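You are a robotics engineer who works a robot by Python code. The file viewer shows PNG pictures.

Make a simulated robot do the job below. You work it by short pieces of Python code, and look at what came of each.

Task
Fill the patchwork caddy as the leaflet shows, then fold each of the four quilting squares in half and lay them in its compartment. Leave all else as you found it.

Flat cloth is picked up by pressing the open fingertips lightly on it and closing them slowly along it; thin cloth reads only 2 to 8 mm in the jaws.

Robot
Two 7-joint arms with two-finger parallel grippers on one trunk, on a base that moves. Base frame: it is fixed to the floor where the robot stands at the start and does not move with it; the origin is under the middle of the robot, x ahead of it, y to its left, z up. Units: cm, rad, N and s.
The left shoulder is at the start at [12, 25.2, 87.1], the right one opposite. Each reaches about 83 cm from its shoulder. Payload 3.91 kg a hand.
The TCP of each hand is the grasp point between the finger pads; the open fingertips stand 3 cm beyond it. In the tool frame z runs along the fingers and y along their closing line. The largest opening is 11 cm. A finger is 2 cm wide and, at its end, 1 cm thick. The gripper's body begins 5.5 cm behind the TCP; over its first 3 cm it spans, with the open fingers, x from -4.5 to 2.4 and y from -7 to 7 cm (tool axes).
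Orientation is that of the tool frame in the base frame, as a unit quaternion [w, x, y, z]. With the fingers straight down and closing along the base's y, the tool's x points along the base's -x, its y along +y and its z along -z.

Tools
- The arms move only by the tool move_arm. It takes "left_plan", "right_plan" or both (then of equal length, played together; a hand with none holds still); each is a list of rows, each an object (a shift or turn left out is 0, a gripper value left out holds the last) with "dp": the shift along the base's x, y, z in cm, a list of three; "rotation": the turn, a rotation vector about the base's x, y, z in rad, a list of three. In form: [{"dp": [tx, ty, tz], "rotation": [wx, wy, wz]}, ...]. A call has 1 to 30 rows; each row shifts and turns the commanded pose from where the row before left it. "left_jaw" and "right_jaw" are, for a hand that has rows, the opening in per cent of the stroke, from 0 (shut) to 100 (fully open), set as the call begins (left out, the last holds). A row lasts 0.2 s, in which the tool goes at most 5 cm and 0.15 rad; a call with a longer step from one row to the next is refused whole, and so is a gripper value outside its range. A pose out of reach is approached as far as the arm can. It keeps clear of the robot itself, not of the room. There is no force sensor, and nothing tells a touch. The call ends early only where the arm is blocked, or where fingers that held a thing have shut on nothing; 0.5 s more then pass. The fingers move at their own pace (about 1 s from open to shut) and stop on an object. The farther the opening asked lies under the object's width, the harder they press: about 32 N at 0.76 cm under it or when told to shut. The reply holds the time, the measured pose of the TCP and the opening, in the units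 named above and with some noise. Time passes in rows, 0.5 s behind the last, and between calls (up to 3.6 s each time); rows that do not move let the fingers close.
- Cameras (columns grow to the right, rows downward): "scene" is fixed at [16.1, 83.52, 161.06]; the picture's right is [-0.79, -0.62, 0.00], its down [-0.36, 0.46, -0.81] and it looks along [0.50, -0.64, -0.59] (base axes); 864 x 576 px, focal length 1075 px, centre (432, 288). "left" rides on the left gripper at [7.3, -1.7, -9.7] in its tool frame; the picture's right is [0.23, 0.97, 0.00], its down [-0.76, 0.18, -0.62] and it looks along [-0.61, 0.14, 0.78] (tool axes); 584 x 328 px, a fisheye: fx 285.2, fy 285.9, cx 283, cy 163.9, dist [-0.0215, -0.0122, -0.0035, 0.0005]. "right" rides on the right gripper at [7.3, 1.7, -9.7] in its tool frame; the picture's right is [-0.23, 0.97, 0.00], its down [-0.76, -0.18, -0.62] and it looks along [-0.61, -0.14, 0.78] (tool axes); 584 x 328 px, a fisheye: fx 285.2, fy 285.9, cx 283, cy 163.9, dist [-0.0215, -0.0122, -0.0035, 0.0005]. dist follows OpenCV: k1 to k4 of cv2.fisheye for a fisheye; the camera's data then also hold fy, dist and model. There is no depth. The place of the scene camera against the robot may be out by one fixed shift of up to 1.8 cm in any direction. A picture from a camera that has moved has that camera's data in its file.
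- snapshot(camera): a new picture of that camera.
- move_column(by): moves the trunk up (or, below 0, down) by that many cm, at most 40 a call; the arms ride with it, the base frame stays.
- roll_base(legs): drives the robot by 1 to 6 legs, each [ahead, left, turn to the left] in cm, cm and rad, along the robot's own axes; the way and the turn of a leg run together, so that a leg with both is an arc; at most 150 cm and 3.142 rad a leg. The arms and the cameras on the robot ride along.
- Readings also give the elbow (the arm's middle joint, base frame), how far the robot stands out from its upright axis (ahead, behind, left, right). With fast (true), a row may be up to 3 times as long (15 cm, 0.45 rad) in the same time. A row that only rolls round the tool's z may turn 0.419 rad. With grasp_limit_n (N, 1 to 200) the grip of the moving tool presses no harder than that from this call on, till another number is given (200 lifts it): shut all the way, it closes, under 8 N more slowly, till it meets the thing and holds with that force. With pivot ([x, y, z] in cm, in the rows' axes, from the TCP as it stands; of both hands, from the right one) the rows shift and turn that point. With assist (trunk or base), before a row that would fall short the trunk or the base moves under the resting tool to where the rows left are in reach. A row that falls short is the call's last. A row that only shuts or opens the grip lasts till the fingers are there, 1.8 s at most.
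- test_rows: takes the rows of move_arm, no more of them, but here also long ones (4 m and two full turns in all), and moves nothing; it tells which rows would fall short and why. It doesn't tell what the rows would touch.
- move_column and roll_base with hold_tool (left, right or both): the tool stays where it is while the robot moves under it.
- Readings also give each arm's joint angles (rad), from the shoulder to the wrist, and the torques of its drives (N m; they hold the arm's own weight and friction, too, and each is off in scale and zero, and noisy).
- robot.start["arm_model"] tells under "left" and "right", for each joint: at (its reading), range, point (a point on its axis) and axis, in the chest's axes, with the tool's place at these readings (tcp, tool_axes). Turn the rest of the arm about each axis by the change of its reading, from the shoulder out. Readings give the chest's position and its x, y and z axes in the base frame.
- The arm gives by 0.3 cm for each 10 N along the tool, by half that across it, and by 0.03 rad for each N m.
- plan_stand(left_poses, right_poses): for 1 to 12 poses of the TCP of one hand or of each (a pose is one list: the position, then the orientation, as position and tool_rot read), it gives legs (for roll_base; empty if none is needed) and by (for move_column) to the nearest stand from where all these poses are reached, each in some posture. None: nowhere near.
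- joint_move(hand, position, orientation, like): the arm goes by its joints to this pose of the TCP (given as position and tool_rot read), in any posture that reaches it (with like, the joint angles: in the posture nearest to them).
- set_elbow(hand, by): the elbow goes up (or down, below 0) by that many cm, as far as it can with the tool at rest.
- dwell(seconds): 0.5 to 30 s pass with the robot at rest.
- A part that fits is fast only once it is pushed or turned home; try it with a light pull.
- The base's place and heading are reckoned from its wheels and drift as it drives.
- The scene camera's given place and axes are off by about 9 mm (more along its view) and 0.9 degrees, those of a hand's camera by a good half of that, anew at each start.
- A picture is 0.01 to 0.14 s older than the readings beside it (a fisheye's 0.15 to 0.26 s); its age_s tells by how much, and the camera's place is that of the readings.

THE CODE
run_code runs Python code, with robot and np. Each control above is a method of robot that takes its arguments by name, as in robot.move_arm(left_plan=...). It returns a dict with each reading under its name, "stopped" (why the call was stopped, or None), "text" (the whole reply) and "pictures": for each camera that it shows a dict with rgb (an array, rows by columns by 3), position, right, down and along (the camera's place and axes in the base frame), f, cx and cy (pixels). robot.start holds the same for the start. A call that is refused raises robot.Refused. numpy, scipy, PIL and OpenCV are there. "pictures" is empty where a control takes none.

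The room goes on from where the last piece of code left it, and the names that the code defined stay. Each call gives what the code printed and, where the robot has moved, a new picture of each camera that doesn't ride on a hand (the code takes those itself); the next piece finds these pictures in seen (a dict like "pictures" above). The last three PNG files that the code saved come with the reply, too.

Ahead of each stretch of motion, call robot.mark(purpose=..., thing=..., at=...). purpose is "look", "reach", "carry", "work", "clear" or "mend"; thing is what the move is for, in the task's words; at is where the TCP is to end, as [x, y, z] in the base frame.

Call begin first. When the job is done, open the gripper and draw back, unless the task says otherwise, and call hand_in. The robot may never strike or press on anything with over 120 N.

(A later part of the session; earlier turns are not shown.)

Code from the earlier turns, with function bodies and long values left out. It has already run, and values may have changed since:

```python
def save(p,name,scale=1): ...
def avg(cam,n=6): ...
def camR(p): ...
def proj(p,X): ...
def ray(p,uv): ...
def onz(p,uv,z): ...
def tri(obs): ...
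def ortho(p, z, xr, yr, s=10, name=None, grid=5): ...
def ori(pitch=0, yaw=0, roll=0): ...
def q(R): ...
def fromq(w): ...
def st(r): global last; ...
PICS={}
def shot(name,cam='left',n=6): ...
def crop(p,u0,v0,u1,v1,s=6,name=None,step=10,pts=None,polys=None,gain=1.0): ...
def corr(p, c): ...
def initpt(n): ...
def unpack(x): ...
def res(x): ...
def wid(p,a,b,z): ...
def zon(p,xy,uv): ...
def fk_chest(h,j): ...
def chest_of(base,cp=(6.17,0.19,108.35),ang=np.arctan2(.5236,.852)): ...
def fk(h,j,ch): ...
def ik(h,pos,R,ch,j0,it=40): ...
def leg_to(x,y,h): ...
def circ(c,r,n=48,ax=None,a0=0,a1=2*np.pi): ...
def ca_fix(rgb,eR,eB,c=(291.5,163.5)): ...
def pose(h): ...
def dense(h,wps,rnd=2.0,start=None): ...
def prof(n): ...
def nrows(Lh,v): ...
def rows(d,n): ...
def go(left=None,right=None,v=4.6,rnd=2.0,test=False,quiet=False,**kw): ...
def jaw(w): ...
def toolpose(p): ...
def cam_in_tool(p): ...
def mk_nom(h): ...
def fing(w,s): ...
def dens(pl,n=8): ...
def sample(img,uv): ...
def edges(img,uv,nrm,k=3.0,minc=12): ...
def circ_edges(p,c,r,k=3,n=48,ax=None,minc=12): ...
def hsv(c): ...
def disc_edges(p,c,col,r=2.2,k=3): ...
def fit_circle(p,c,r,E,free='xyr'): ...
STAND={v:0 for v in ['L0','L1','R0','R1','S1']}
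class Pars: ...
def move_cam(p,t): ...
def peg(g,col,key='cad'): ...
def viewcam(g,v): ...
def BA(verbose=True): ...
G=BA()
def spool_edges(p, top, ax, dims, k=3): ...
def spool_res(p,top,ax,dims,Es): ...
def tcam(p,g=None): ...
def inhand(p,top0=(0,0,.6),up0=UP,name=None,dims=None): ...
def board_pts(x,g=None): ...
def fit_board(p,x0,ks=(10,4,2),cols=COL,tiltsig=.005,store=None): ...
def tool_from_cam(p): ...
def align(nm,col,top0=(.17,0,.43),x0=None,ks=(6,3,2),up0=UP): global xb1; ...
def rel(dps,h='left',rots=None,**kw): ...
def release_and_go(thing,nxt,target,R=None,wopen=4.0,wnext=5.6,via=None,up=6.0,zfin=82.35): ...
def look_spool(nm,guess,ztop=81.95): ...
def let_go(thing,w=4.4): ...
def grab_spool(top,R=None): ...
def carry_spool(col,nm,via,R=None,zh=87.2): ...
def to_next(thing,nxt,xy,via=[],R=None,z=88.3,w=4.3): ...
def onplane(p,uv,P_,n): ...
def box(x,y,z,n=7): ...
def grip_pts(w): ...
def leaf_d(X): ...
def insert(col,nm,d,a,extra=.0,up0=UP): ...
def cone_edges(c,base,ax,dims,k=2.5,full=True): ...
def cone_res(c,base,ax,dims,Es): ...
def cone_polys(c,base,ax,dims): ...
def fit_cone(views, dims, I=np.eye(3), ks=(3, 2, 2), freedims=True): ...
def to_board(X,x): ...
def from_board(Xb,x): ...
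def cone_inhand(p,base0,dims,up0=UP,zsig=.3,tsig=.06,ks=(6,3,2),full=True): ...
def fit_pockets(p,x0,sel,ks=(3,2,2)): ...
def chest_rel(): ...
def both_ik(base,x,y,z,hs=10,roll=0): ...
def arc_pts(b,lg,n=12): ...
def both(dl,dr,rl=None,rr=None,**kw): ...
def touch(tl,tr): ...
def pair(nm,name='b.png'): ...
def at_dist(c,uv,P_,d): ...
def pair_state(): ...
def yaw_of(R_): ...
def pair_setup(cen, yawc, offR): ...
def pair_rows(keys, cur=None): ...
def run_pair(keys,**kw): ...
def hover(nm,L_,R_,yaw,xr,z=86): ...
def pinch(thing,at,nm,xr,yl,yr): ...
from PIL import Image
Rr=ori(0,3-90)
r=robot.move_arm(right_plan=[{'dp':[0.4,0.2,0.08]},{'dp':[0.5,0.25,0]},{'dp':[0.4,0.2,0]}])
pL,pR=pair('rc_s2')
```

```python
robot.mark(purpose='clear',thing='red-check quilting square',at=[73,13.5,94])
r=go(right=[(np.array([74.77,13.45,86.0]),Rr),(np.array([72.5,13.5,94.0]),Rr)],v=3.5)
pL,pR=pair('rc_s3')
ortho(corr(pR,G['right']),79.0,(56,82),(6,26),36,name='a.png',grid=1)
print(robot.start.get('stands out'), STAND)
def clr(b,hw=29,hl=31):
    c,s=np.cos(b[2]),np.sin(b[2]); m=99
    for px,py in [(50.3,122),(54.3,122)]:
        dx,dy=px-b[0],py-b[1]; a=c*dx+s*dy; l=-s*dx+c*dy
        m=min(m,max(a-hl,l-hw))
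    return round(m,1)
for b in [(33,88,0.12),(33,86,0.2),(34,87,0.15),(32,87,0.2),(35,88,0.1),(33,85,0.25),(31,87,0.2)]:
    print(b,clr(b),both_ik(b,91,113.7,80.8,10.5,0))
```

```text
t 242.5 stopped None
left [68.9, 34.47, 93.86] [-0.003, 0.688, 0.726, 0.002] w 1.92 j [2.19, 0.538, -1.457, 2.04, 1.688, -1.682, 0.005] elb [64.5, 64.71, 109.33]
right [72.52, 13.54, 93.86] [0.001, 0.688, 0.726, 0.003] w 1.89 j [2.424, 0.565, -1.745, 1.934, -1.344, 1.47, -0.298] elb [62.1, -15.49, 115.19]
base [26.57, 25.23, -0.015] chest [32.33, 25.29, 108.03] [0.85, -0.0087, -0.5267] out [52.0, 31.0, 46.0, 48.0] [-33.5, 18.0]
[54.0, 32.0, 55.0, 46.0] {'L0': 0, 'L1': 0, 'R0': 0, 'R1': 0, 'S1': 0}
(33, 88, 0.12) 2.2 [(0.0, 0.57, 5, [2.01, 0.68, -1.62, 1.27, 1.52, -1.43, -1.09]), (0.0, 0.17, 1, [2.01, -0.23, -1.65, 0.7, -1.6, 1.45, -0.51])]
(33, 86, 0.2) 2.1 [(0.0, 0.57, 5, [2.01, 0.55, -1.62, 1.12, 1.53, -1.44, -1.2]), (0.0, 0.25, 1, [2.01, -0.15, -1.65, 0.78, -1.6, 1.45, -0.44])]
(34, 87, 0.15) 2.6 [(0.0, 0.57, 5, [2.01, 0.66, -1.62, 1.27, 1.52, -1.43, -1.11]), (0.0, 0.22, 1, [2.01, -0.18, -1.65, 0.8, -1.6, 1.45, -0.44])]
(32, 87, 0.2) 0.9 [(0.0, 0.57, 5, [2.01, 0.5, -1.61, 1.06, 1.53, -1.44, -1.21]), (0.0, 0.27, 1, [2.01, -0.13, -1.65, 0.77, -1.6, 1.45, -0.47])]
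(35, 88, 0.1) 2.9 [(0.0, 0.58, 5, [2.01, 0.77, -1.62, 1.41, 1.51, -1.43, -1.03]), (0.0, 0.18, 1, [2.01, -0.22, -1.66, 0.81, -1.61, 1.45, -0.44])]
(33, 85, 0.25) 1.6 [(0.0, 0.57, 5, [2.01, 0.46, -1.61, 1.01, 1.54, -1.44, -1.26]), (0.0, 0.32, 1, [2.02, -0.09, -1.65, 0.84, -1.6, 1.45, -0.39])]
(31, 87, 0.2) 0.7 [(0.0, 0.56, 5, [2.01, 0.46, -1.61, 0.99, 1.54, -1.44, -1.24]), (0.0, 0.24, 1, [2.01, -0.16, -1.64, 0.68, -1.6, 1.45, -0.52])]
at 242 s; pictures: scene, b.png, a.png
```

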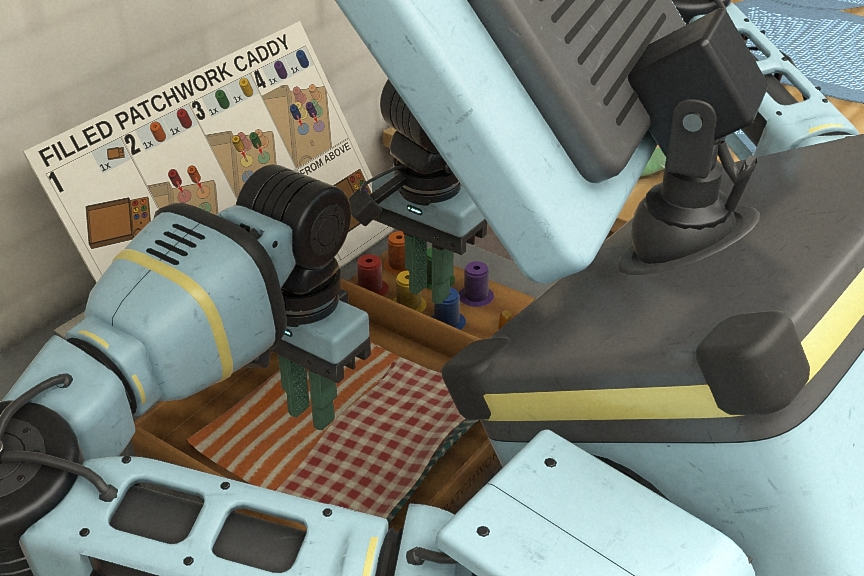

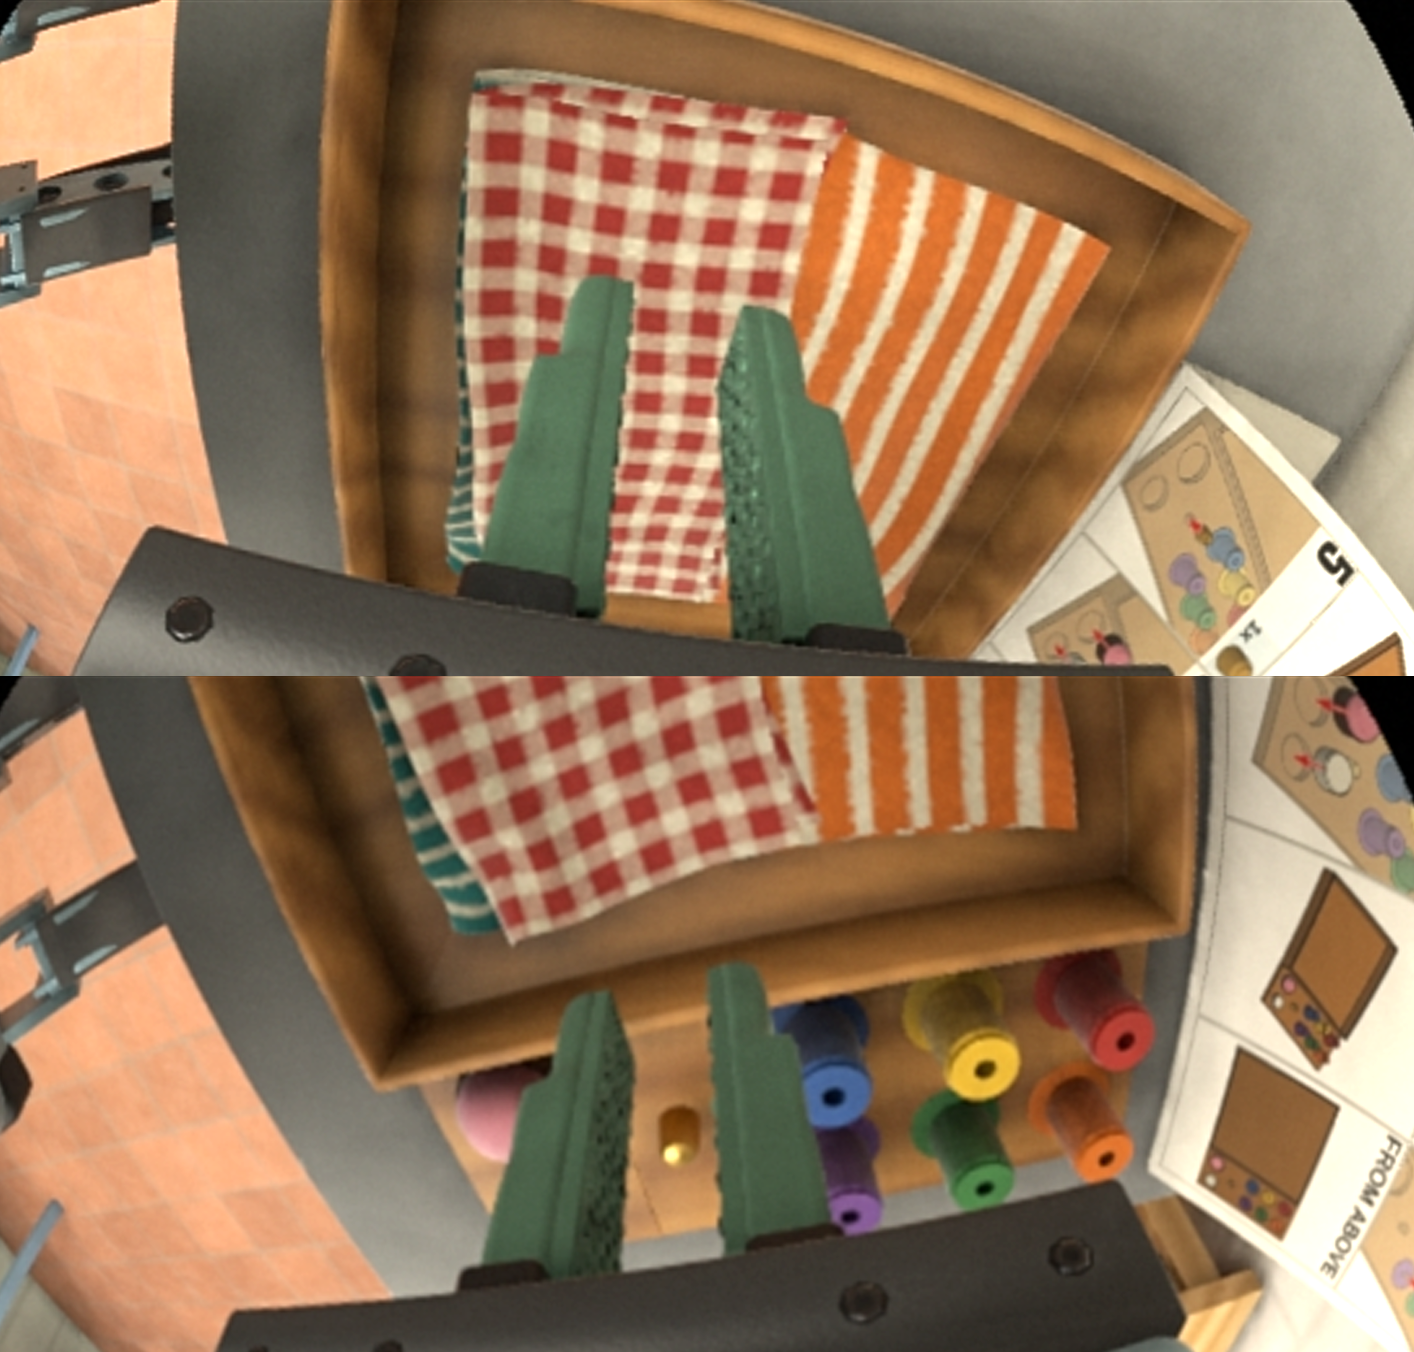

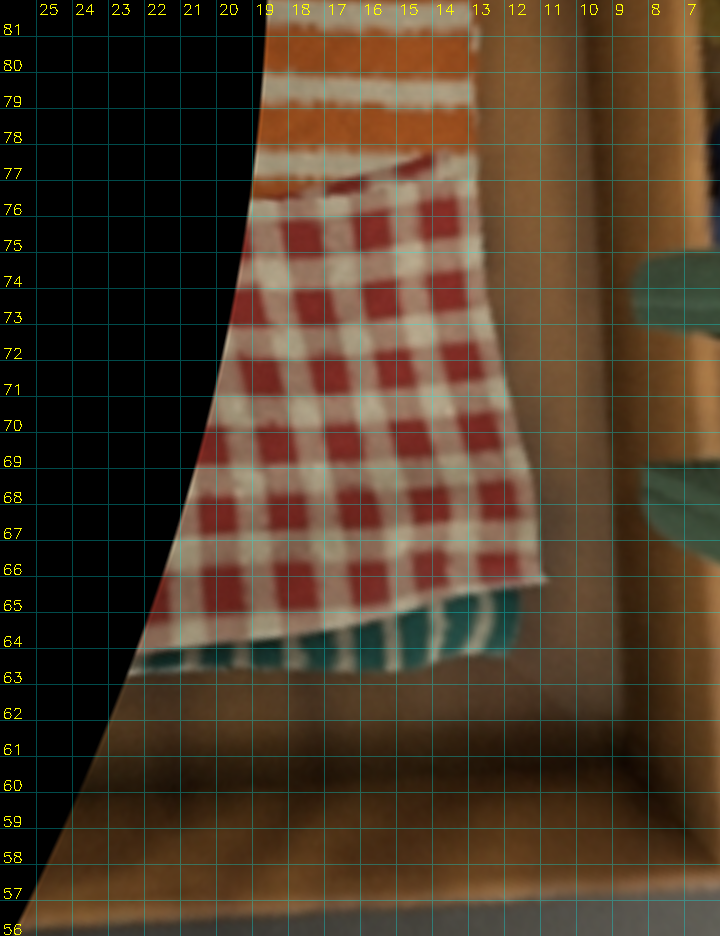

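```python
import cv2
def ray_(p,u,v):
    K=np.array([[285.2,0,283],[0,285.9,163.9],[0,0,1.]]); D=np.array([-0.0215,-0.0122,-0.0035,0.0005])
    x,y=cv2.fisheye.undistortPoints(np.array([[[u,v]]],float),K,D)[0,0]
    d=x*np.array(p['right'])+y*np.array(p['down'])+np.array(p['along'])
    return np.array(p['position']),d/np.linalg.norm(d)
def tri_(obs):
    A=np.zeros((3,3));b=np.zeros(3)
    for p,u,v in obs:
        o,d=ray_(p,u,v); M=np.eye(3)-np.outer(d,d); A+=M; b+=M@o
    X=np.linalg.solve(A,b)
    return X,[np.linalg.norm(np.cross(X-ray_(p,u,v)[0],ray_(p,u,v)[1])) for p,u,v in obs]
A_=corr(PICS['Lrc_arr'],G['left']);B_=corr(PICS['Lrc_l2'],G['left'])
k=1414/584;ky=676/328
for a,b in [((70,207),(65,245)),((133,196),(120,232)),((203,185),(179,219)),((306,157),(277,187)),((330,62),(303,86))]:
    X,e=tri_([(A_,a[0]/k,a[1]/ky),(B_,b[0]/k,b[1]/ky)]); print((X-[13.71,106.13,0]).round(1),np.round(e,2))
W=Image.new('RGB',(1200,1000))
for i,nm in enumerate(['Lrc_arr','Lrc_l2']):
    W.paste(Image.fromarray(PICS[nm]['rgb'][0:328,0:200]).resize((600,984),Image.BICUBIC),(600*i,0))
W.save('b.png')
```

```text
[12.4  2.6 82.6] [0.28 0.28]
[ 9.8 -1.8 74.2] [0.31 0.31]
[12.7 -2.7 69.5] [0.28 0.28]
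[12.4 -8.  52. ] [0.37 0.37]
[-2.8 -7.5 18.1] [0.2 0.2]
at 242 s; pictures: b.png
```

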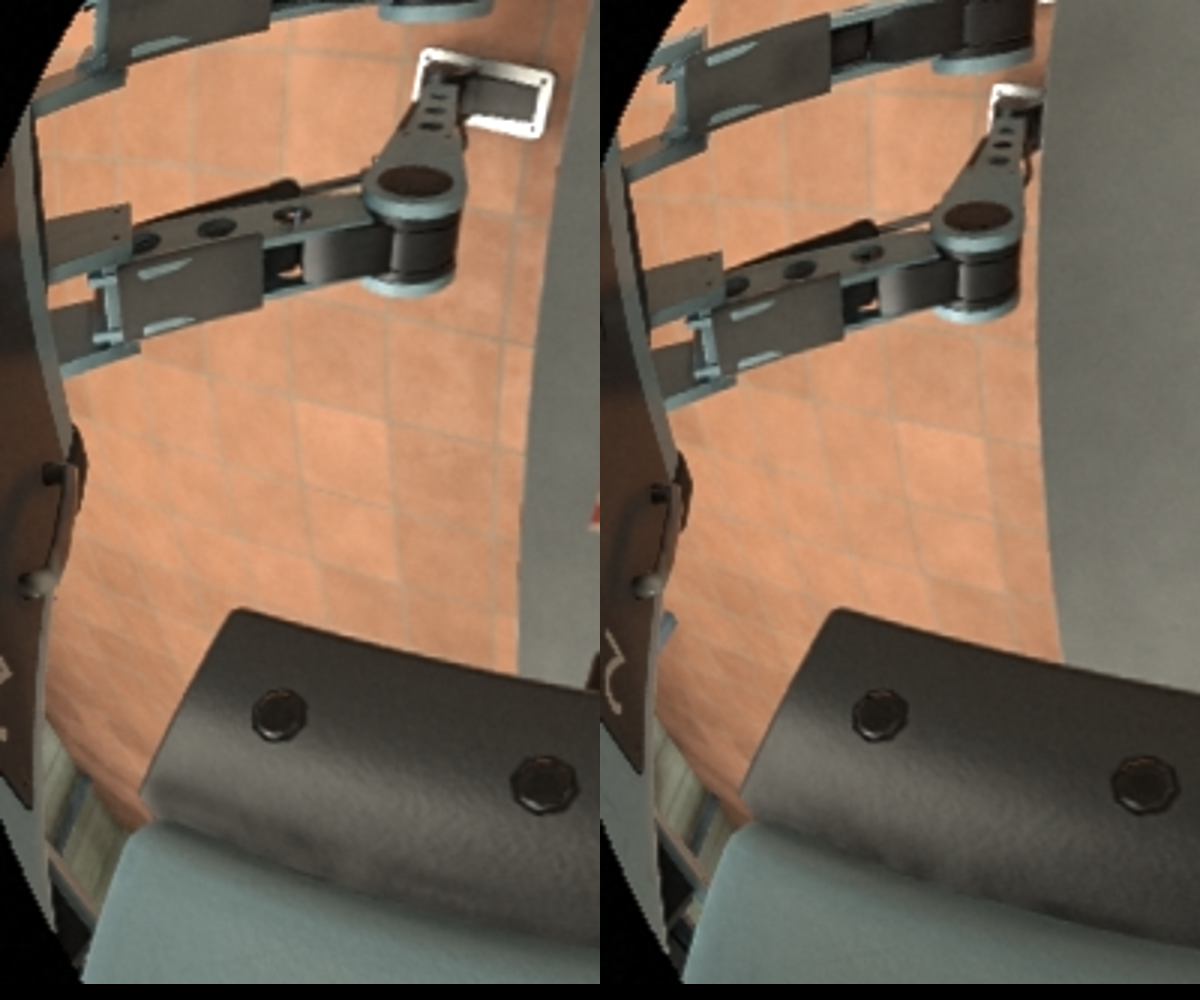

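```python
for b in [(31,97,0.08),(31,93,0.08),(29.5,96,0.06)]:
    print(b,both_ik(b,91,113.7,80.8,10.5,0))
robot.mark(purpose='reach',thing='purple quilting square',at=[90.5,124,86])
r=robot.roll_base(legs=[leg_to(31,97.5,0.08)]); st(r)
pL,pR=pair('p_arr')
ortho(corr(pL,G['left']),77.9,(70,110),(92,132),20,name='a.png',grid=2.5)
ortho(corr(PICS['Lrc_l2'],G['left']),77.9,(70,110),(92,132),20,name='c.png',grid=2.5)
```

```text
(31, 97, 0.08) [(0.0, 0.57, 5, [2.02, 0.56, -1.63, 1.27, 1.52, -1.44, -0.93]), (0.0, 0.39, 1, [2.02, -0.01, -1.66, 0.95, -1.6, 1.44, -0.52])]
(31, 93, 0.08) [(0.0, 0.57, 5, [2.01, 0.62, -1.62, 1.25, 1.52, -1.44, -1.01]), (0.0, 0.24, 1, [2.01, -0.16, -1.65, 0.74, -1.6, 1.45, -0.58])]
(29.5, 96, 0.06) [(0.0, 0.57, 5, [2.01, 0.56, -1.62, 1.21, 1.52, -1.44, -0.98]), (0.0, 0.27, 1, [2.01, -0.13, -1.65, 0.73, -1.6, 1.45, -0.64])]
t 249.2 stopped None
left [72.35, 111.03, 93.82] [-0.002, 0.657, 0.754, 0.002] w 1.92 j [2.19, 0.539, -1.457, 2.042, 1.688, -1.682, 0.005] elb [65.41, 140.69, 109.31]
right [77.75, 90.44, 93.84] [0.0, 0.657, 0.754, 0.002] w 1.89 j [2.424, 0.564, -1.745, 1.934, -1.344, 1.47, -0.3] elb [69.82, 60.6, 115.2]
base [30.99, 98.55, 0.071] chest [36.73, 98.8, 108.05] [0.8476, 0.0623, -0.5269] out [52.0, 31.0, 46.0, 47.0] [-33.3, 18.1]
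at 249 s; pictures: scene, b.png, a.png, c.png
```

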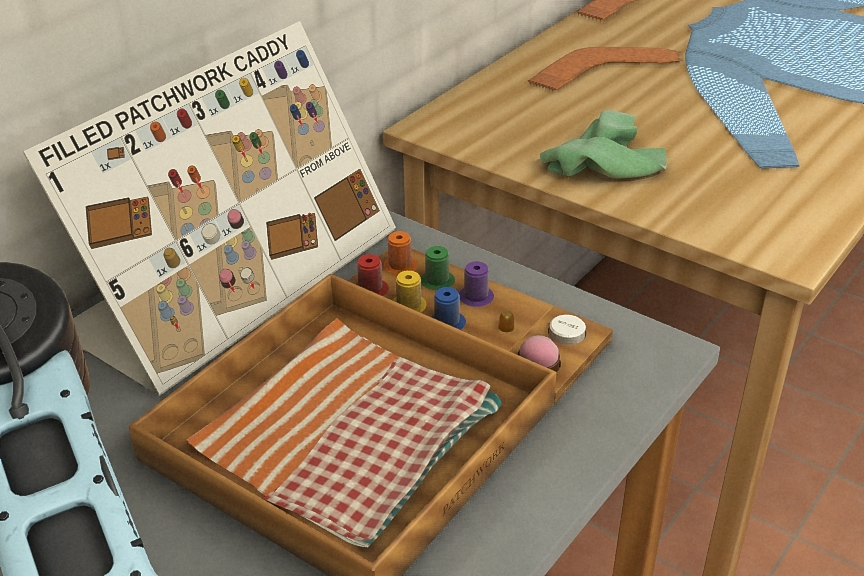

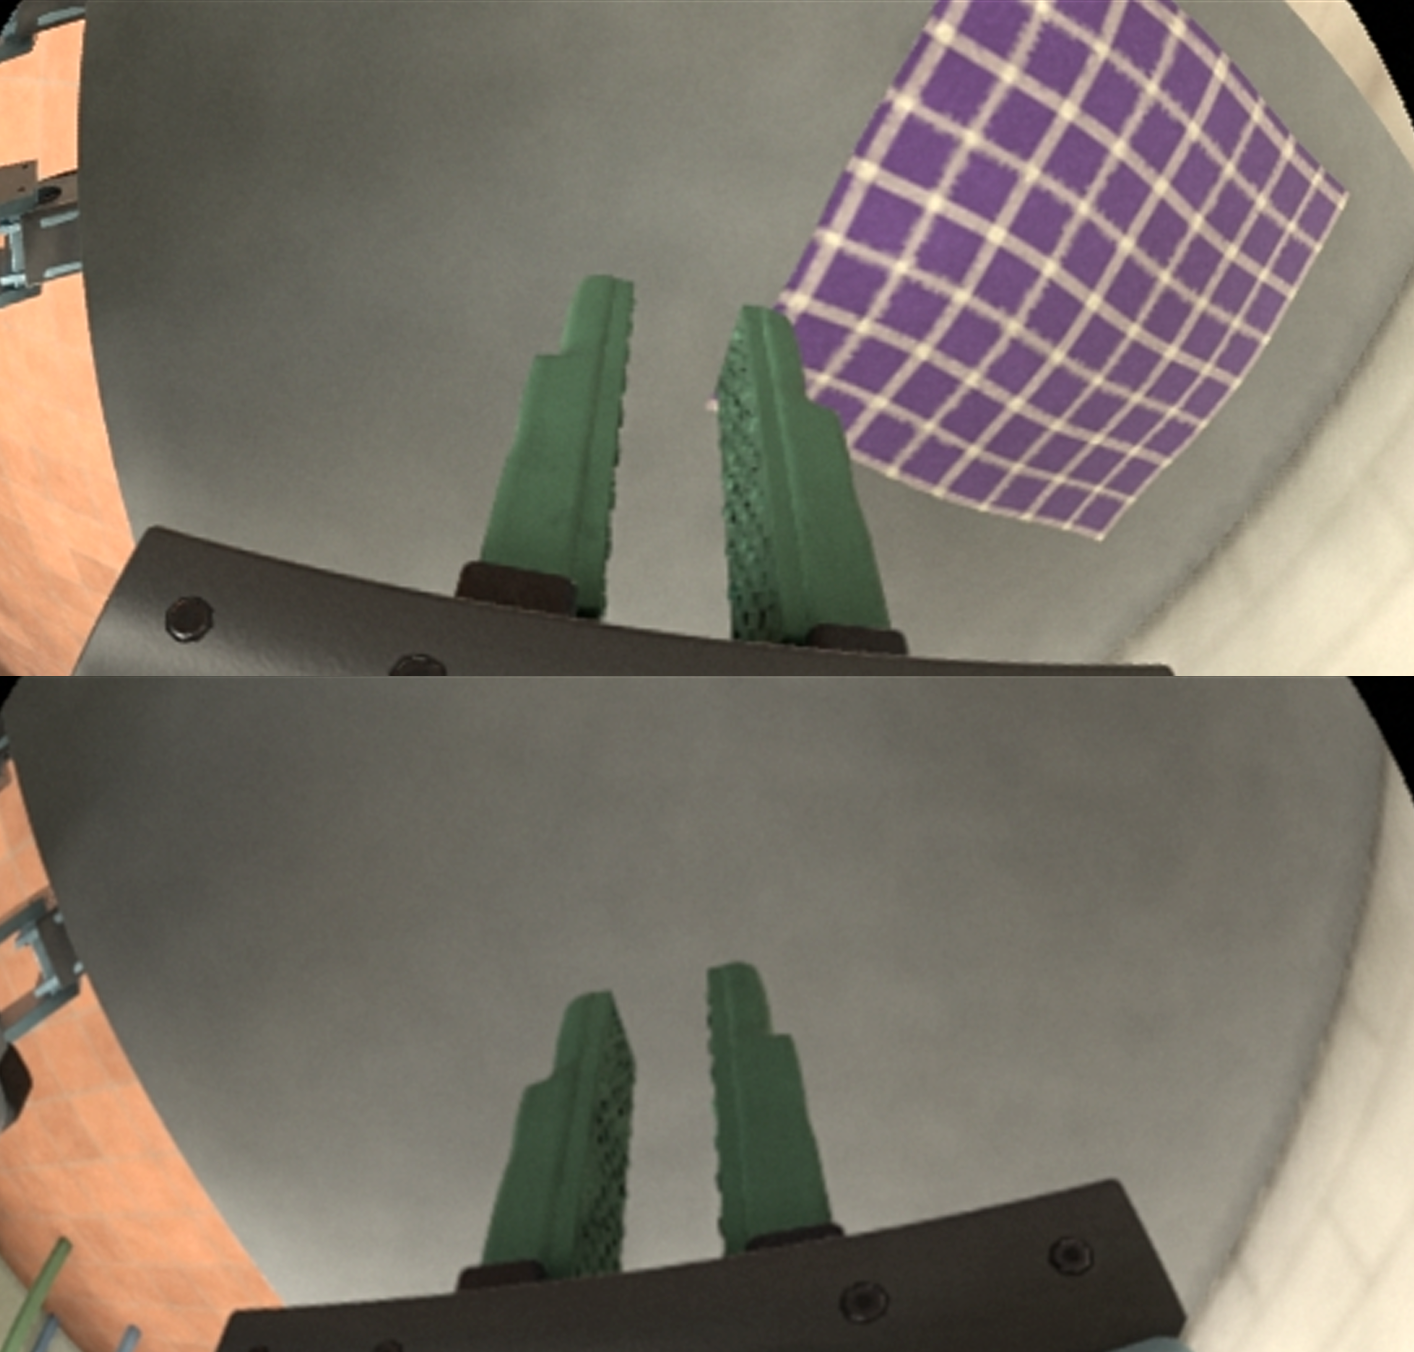

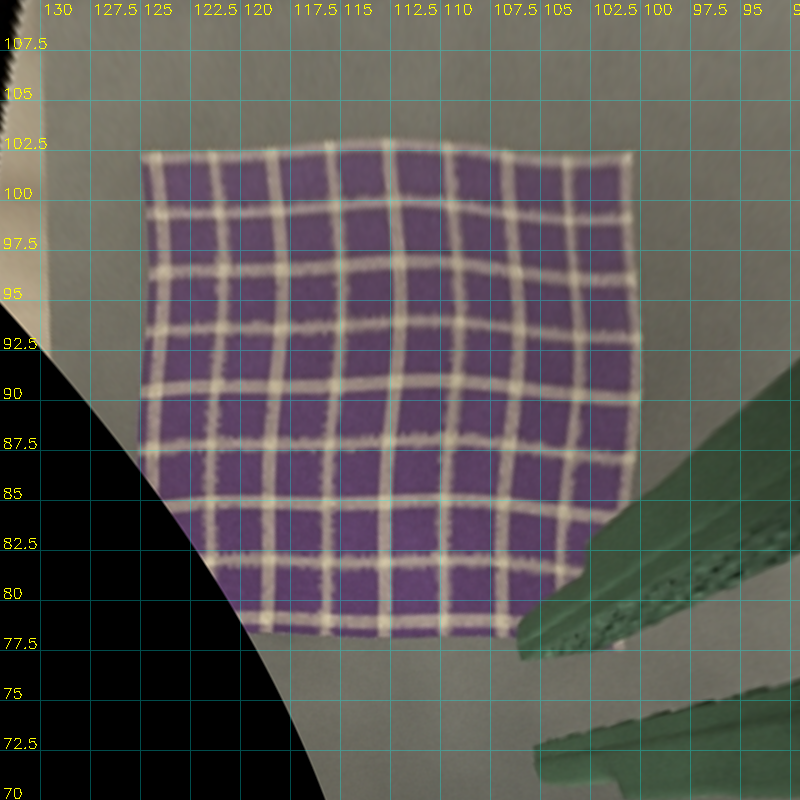

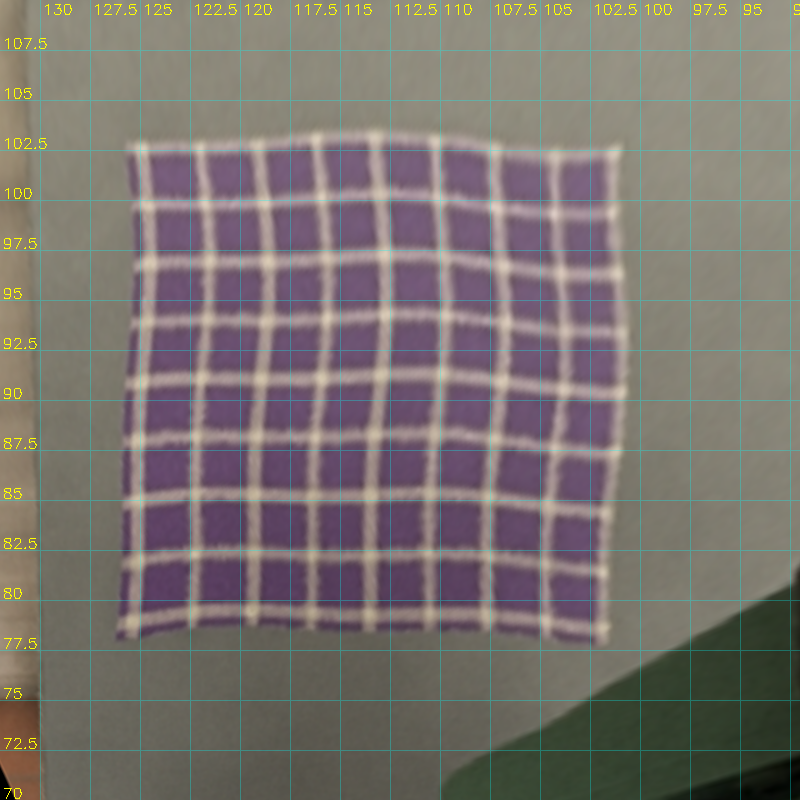

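```python
hover('p_hov',(90.25,123.1),(90.65,102.3),-0.8,(74,107))
```

```text
8 rows: every row is in reach
t 251.2 stopped None
left [90.25, 123.01, 86.0] [0.0, 0.712, 0.702, 0.0] w 5.02 j [2.063, 0.552, -1.531, 1.347, 1.517, -1.566, -0.862] elb [65.19, 141.1, 105.3]
right [90.57, 102.22, 85.97] [-0.001, 0.711, 0.703, -0.002] w 4.98 j [2.203, 0.065, -1.785, 1.08, -1.398, 1.428, -0.49] elb [73.42, 77.0, 108.99]
base [30.98, 98.55, 0.071] chest [36.69, 98.75, 108.1] [0.848, 0.0626, -0.5262] out [67.0, 31.0, 47.0, 32.0] [-33.3, 18.1]
torq [19.92, 1.02, 9.41, -1.17, 0.02, -0.19, 0.03] [20.22, 1.64, 7.14, -0.95, -0.07, -0.05, 0.04]
at 251 s; pictures: scene, a.png
```

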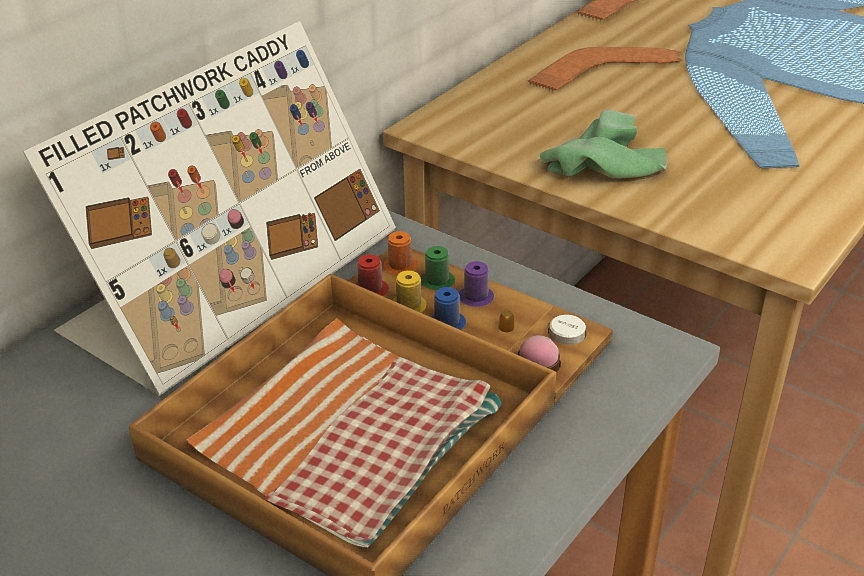

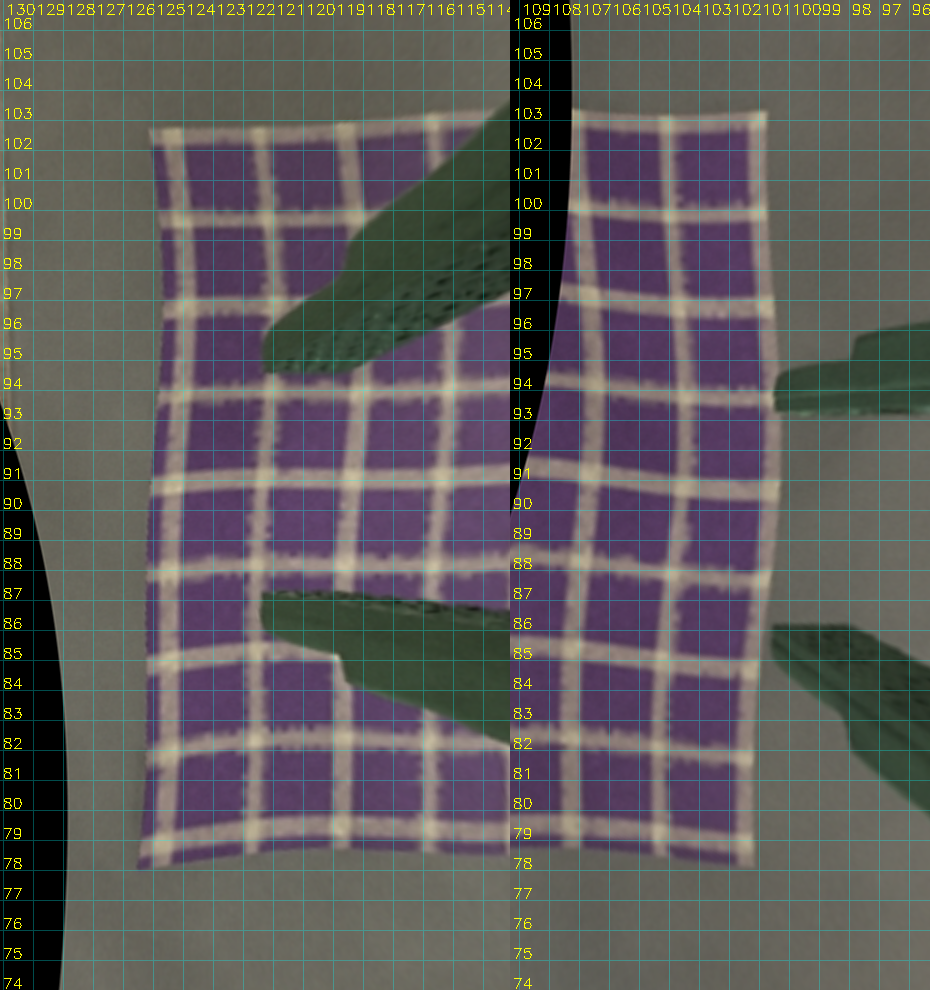

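```python
touch((90.55,123.25,80.52),(90.62,102.25,80.93))
```

```text
t 252.5 stopped None
left [90.58, 123.24, 80.71] [0.001, 0.712, 0.702, 0.0] w 5.02 j [1.974, 0.536, -1.545, 1.3, 1.459, -1.485, -0.89] elb [65.19, 140.59, 102.6]
right [90.69, 102.25, 81.22] [0.003, 0.712, 0.703, 0.001] w 4.96 j [2.126, 0.051, -1.819, 1.054, -1.45, 1.356, -0.494] elb [73.4, 77.4, 106.3]
base [30.98, 98.54, 0.071] chest [36.59, 98.73, 108.1] [0.8485, 0.0626, -0.5255] out [67.0, 31.0, 47.0, 32.0] [-33.3, 18.1]
torq [17.8, 1.51, 7.99, -0.42, -0.27, 0.1, 0.09] [17.46, 1.07, 5.4, -0.53, 0.07, -0.14, 0.0]
held back 0.18999999999999773 0.28999999999999204
at 252 s; pictures: scene
```

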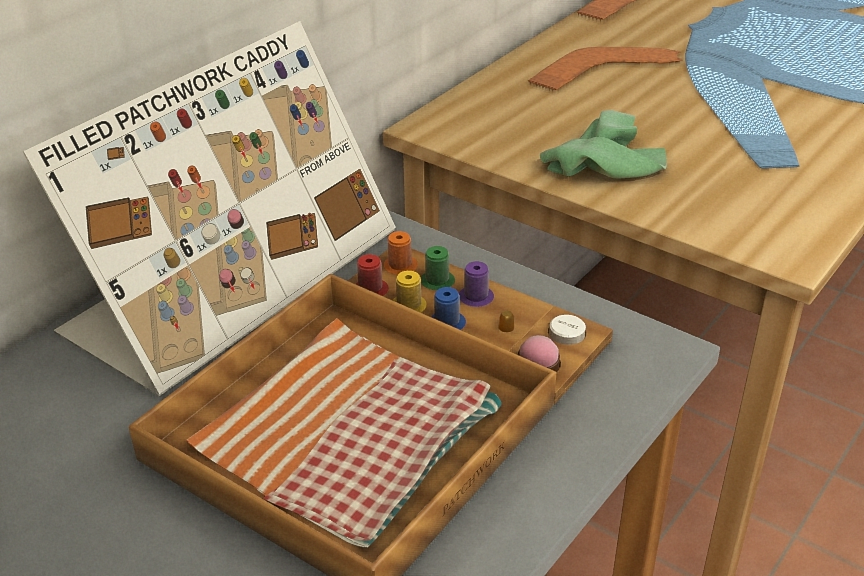

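```python
pinch('purple quilting square',[90.55,123.25,80.7],'p_pin',(74,107),123.25,102.25)
```

```text
t 256.3 stopped None
left [90.63, 123.21, 80.7] [0.002, 0.712, 0.702, -0.001] w 0.2 j [1.972, 0.536, -1.541, 1.302, 1.457, -1.487, -0.89] elb [65.2, 140.61, 102.5]
right [90.68, 102.33, 81.2] [0.0, 0.712, 0.703, 0.001] w 1.17 j [2.124, 0.051, -1.815, 1.054, -1.45, 1.356, -0.496] elb [73.4, 77.4, 106.3]
base [30.98, 98.55, 0.071] chest [36.63, 98.75, 108.09] [0.8482, 0.0625, -0.5259] out [67.0, 31.0, 47.0, 32.0] [-33.3, 18.1]
at 256 s; pictures: scene, b.png, a.png
```

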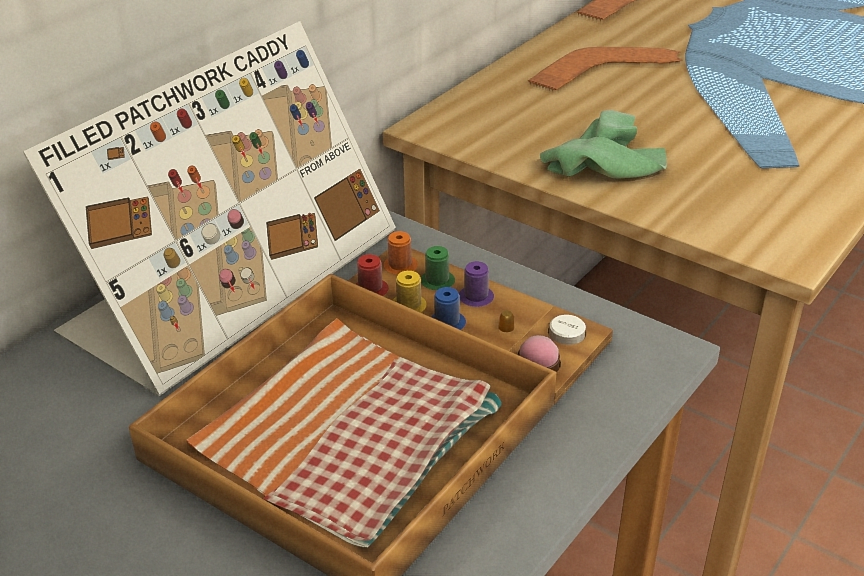

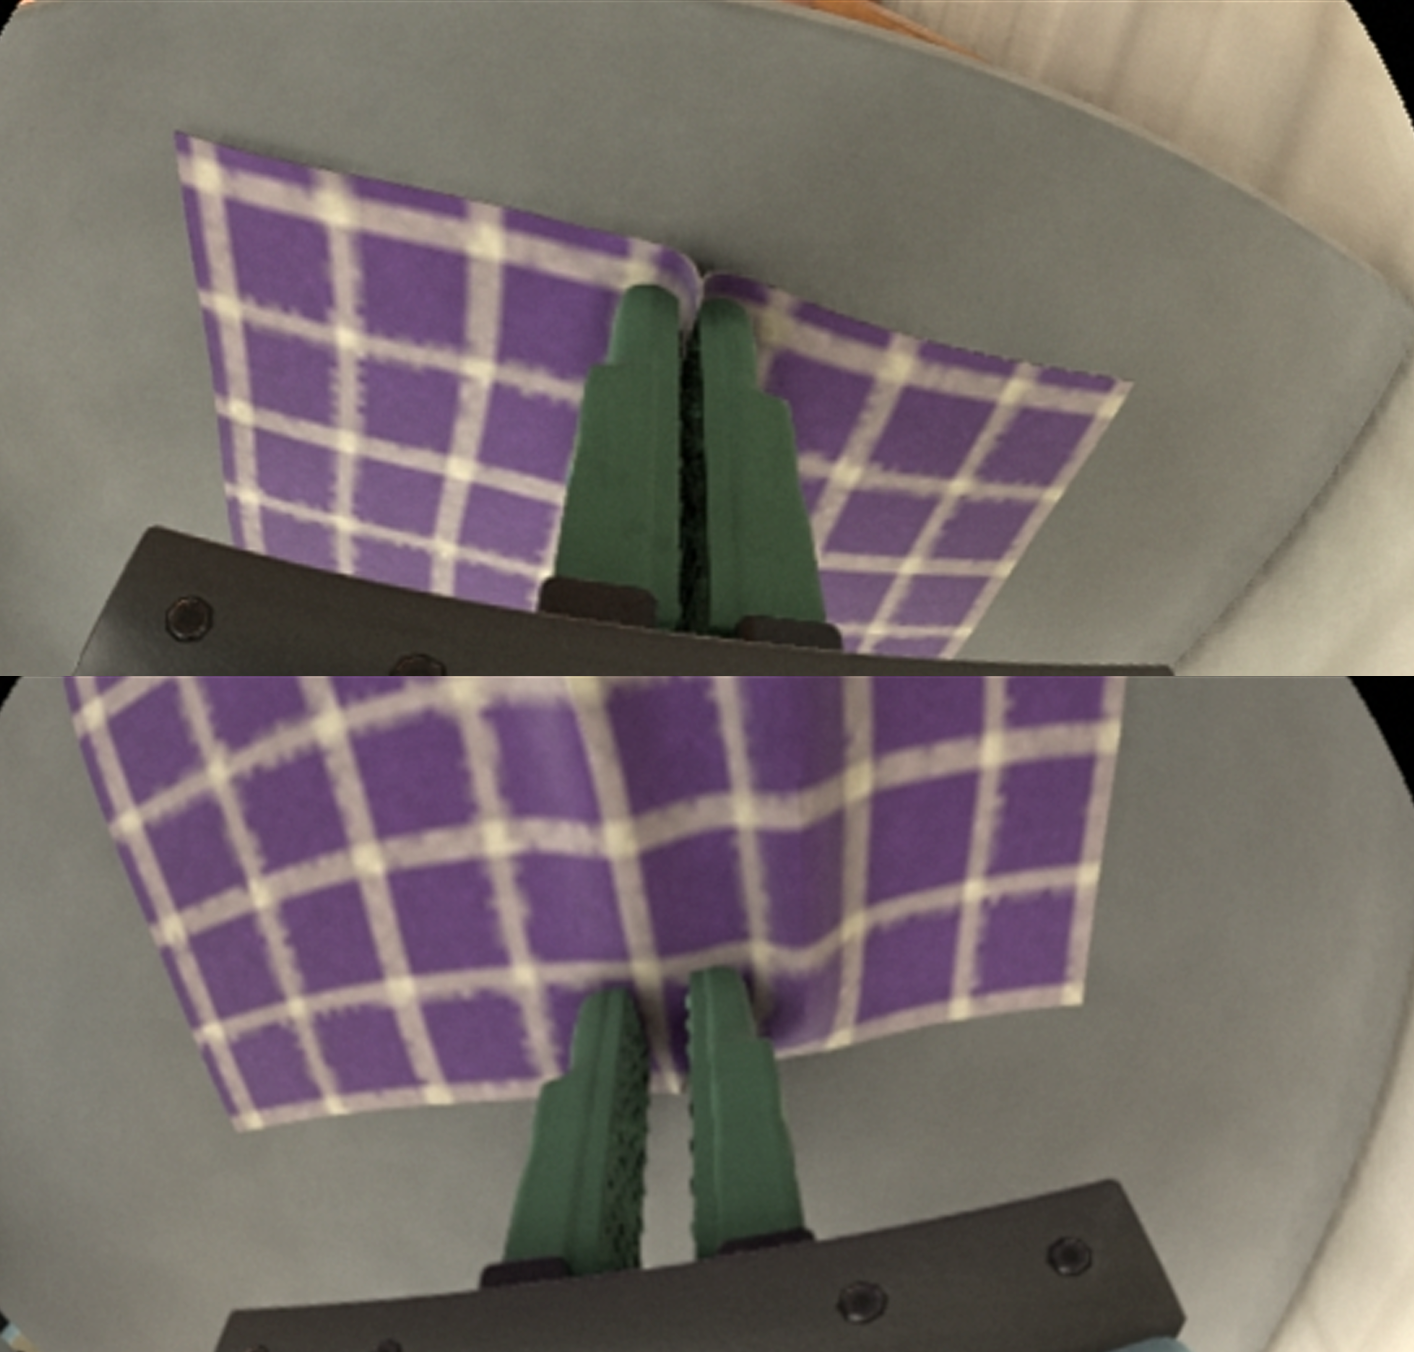

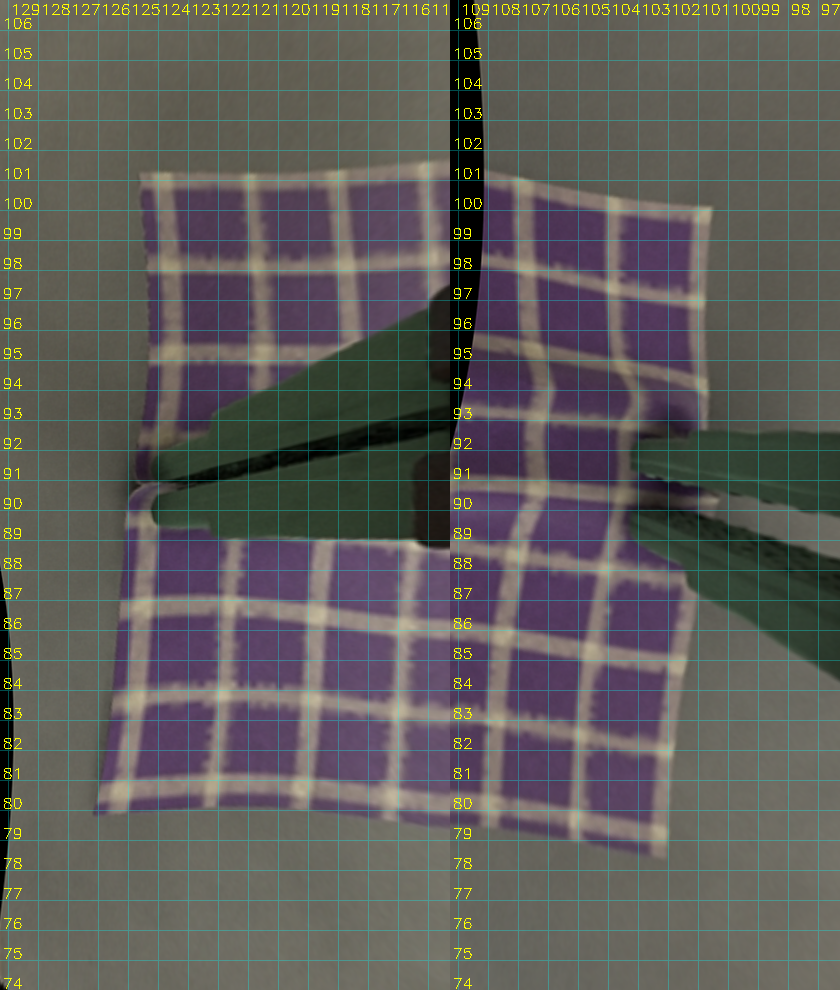

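```python
r=robot.move_arm(right_plan=[{'dp':[-0.1,0,0.1]},{'dp':[0,0,0]},{'dp':[0,0,0]}],right_jaw=0,grasp_limit_n=14); st(r)
pL,pR=pair('p_pin2')
ortho(corr(pR,G['right']),77.9,(76,104),(98,112),36,name='a.png',grid=1)
```

```text
t 257.0 stopped None
left [90.63, 123.21, 80.71] [0.002, 0.712, 0.702, 0.0] w 0.24 j [1.972, 0.538, -1.539, 1.304, 1.456, -1.485, -0.888] elb [65.2, 140.61, 102.5]
right [90.64, 102.35, 81.23] [0.001, 0.71, 0.704, 0.002] w 0.87 j [2.126, 0.052, -1.815, 1.059, -1.452, 1.354, -0.492] elb [73.4, 77.4, 106.3]
base [30.98, 98.55, 0.071] chest [36.66, 98.74, 108.08] [0.8481, 0.0626, -0.5261] out [67.0, 31.0, 47.0, 32.0] [-33.3, 18.1]
at 257 s; pictures: scene, b.png, a.png
```

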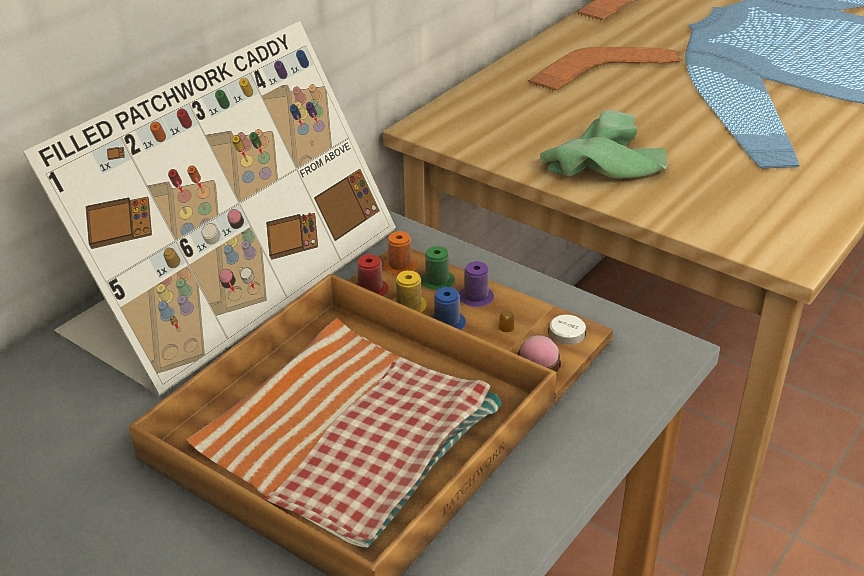

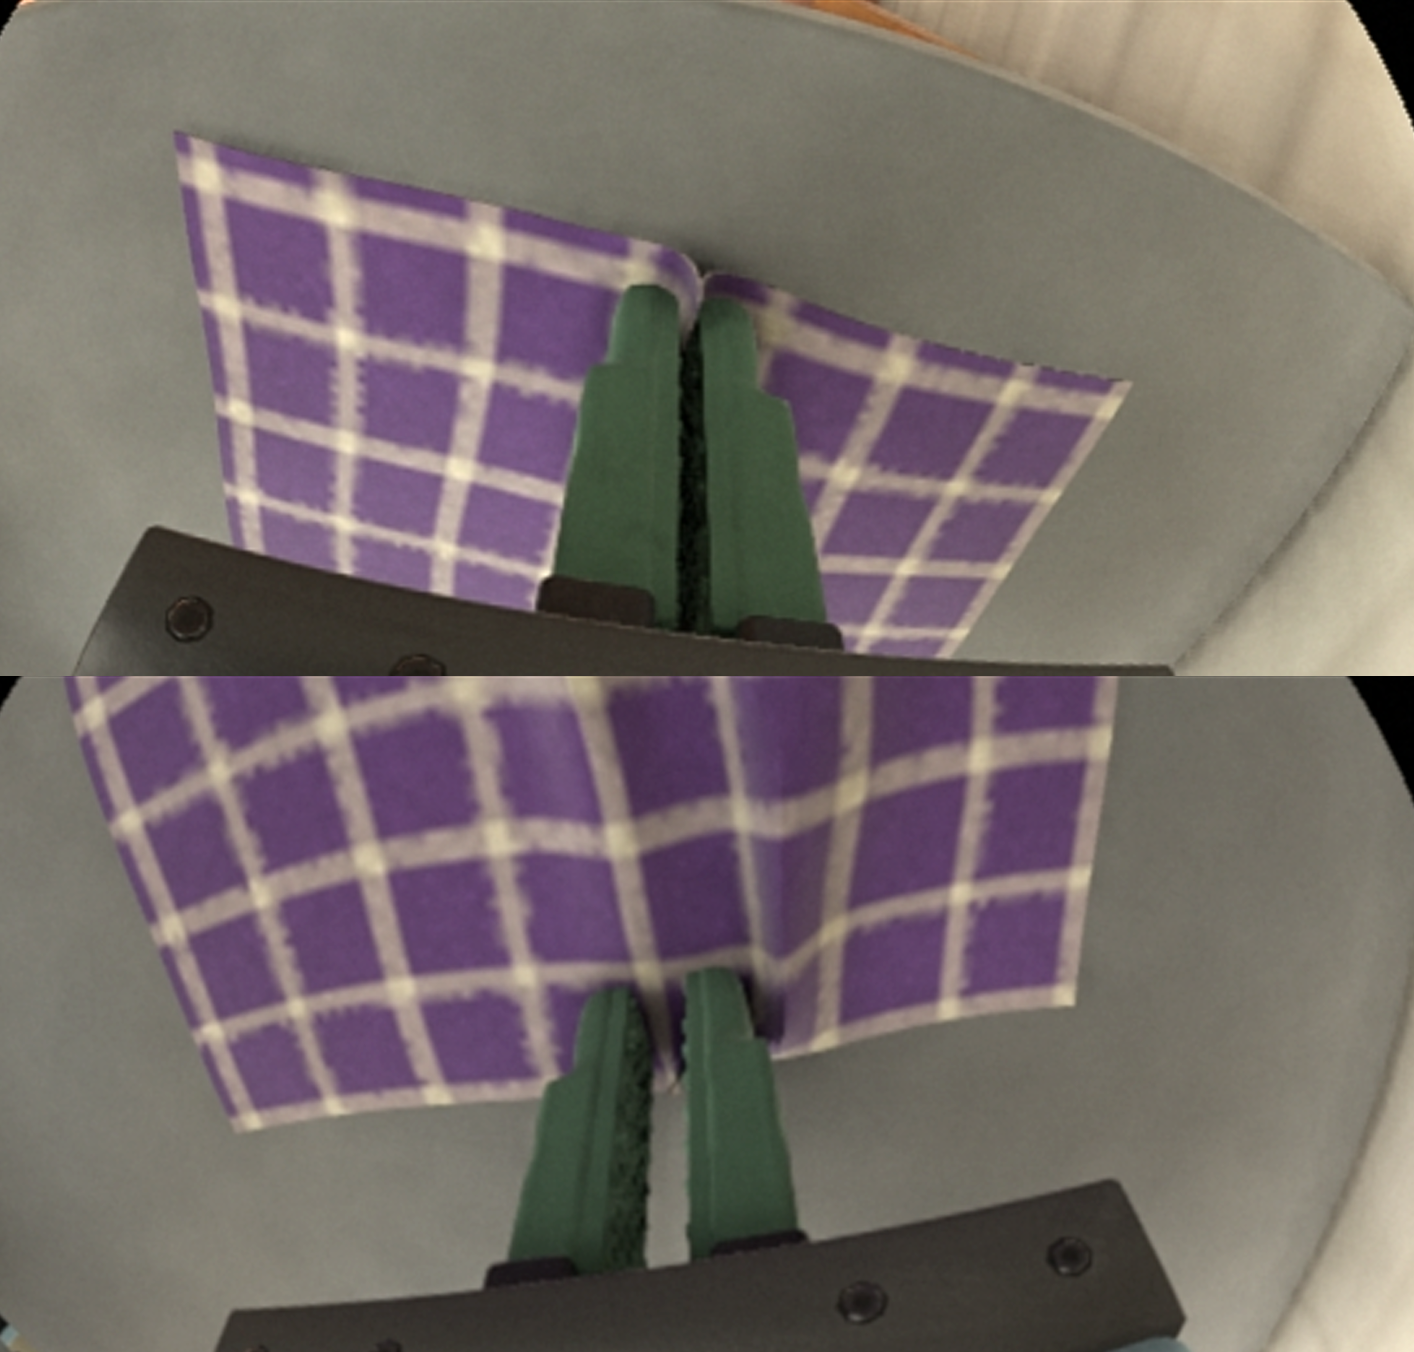

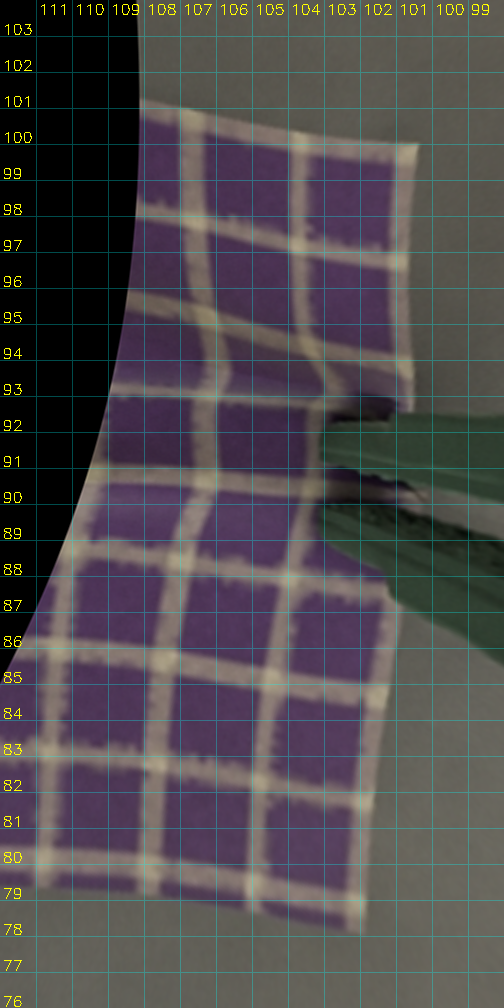

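```python
r=robot.dwell(seconds=0.5); st(r); print(r['right_joint torques'])
acc=[robot.snapshot(camera='right')['pictures']['right']['rgb'].astype(float) for i in range(4)]
im=np.mean(acc,0)
def zz(im): 
    a=np.clip((im[85:205,215:355]/255.)**0.6*255,0,255).astype(np.uint8)
    return Image.fromarray(a).resize((700,600),Image.BICUBIC)
W=Image.new('RGB',(1400,600)); W.paste(zz(PICS['Rp_pin']['rgb'].astype(float)),(0,0)); W.paste(zz(im),(700,0)); W.save('b.png')
```

```text
t 257.6 stopped None
left [90.62, 123.21, 80.71] [0.003, 0.712, 0.702, 0.001] w 0.24 j [1.972, 0.538, -1.539, 1.304, 1.456, -1.485, -0.888] elb [65.2, 140.61, 102.5]
right [90.63, 102.36, 81.23] [0.001, 0.71, 0.704, 0.002] w 0.87 j [2.126, 0.052, -1.815, 1.059, -1.452, 1.356, -0.492] elb [73.4, 77.4, 106.3]
base [30.98, 98.55, 0.071] chest [36.65, 98.74, 108.08] [0.8482, 0.0626, -0.526] out [67.0, 31.0, 47.0, 32.0] [-33.3, 18.1]
[17.53, 1.31, 5.5, -0.38, 0.24, 0.71, 0.05]
at 258 s; pictures: scene, b.png
```

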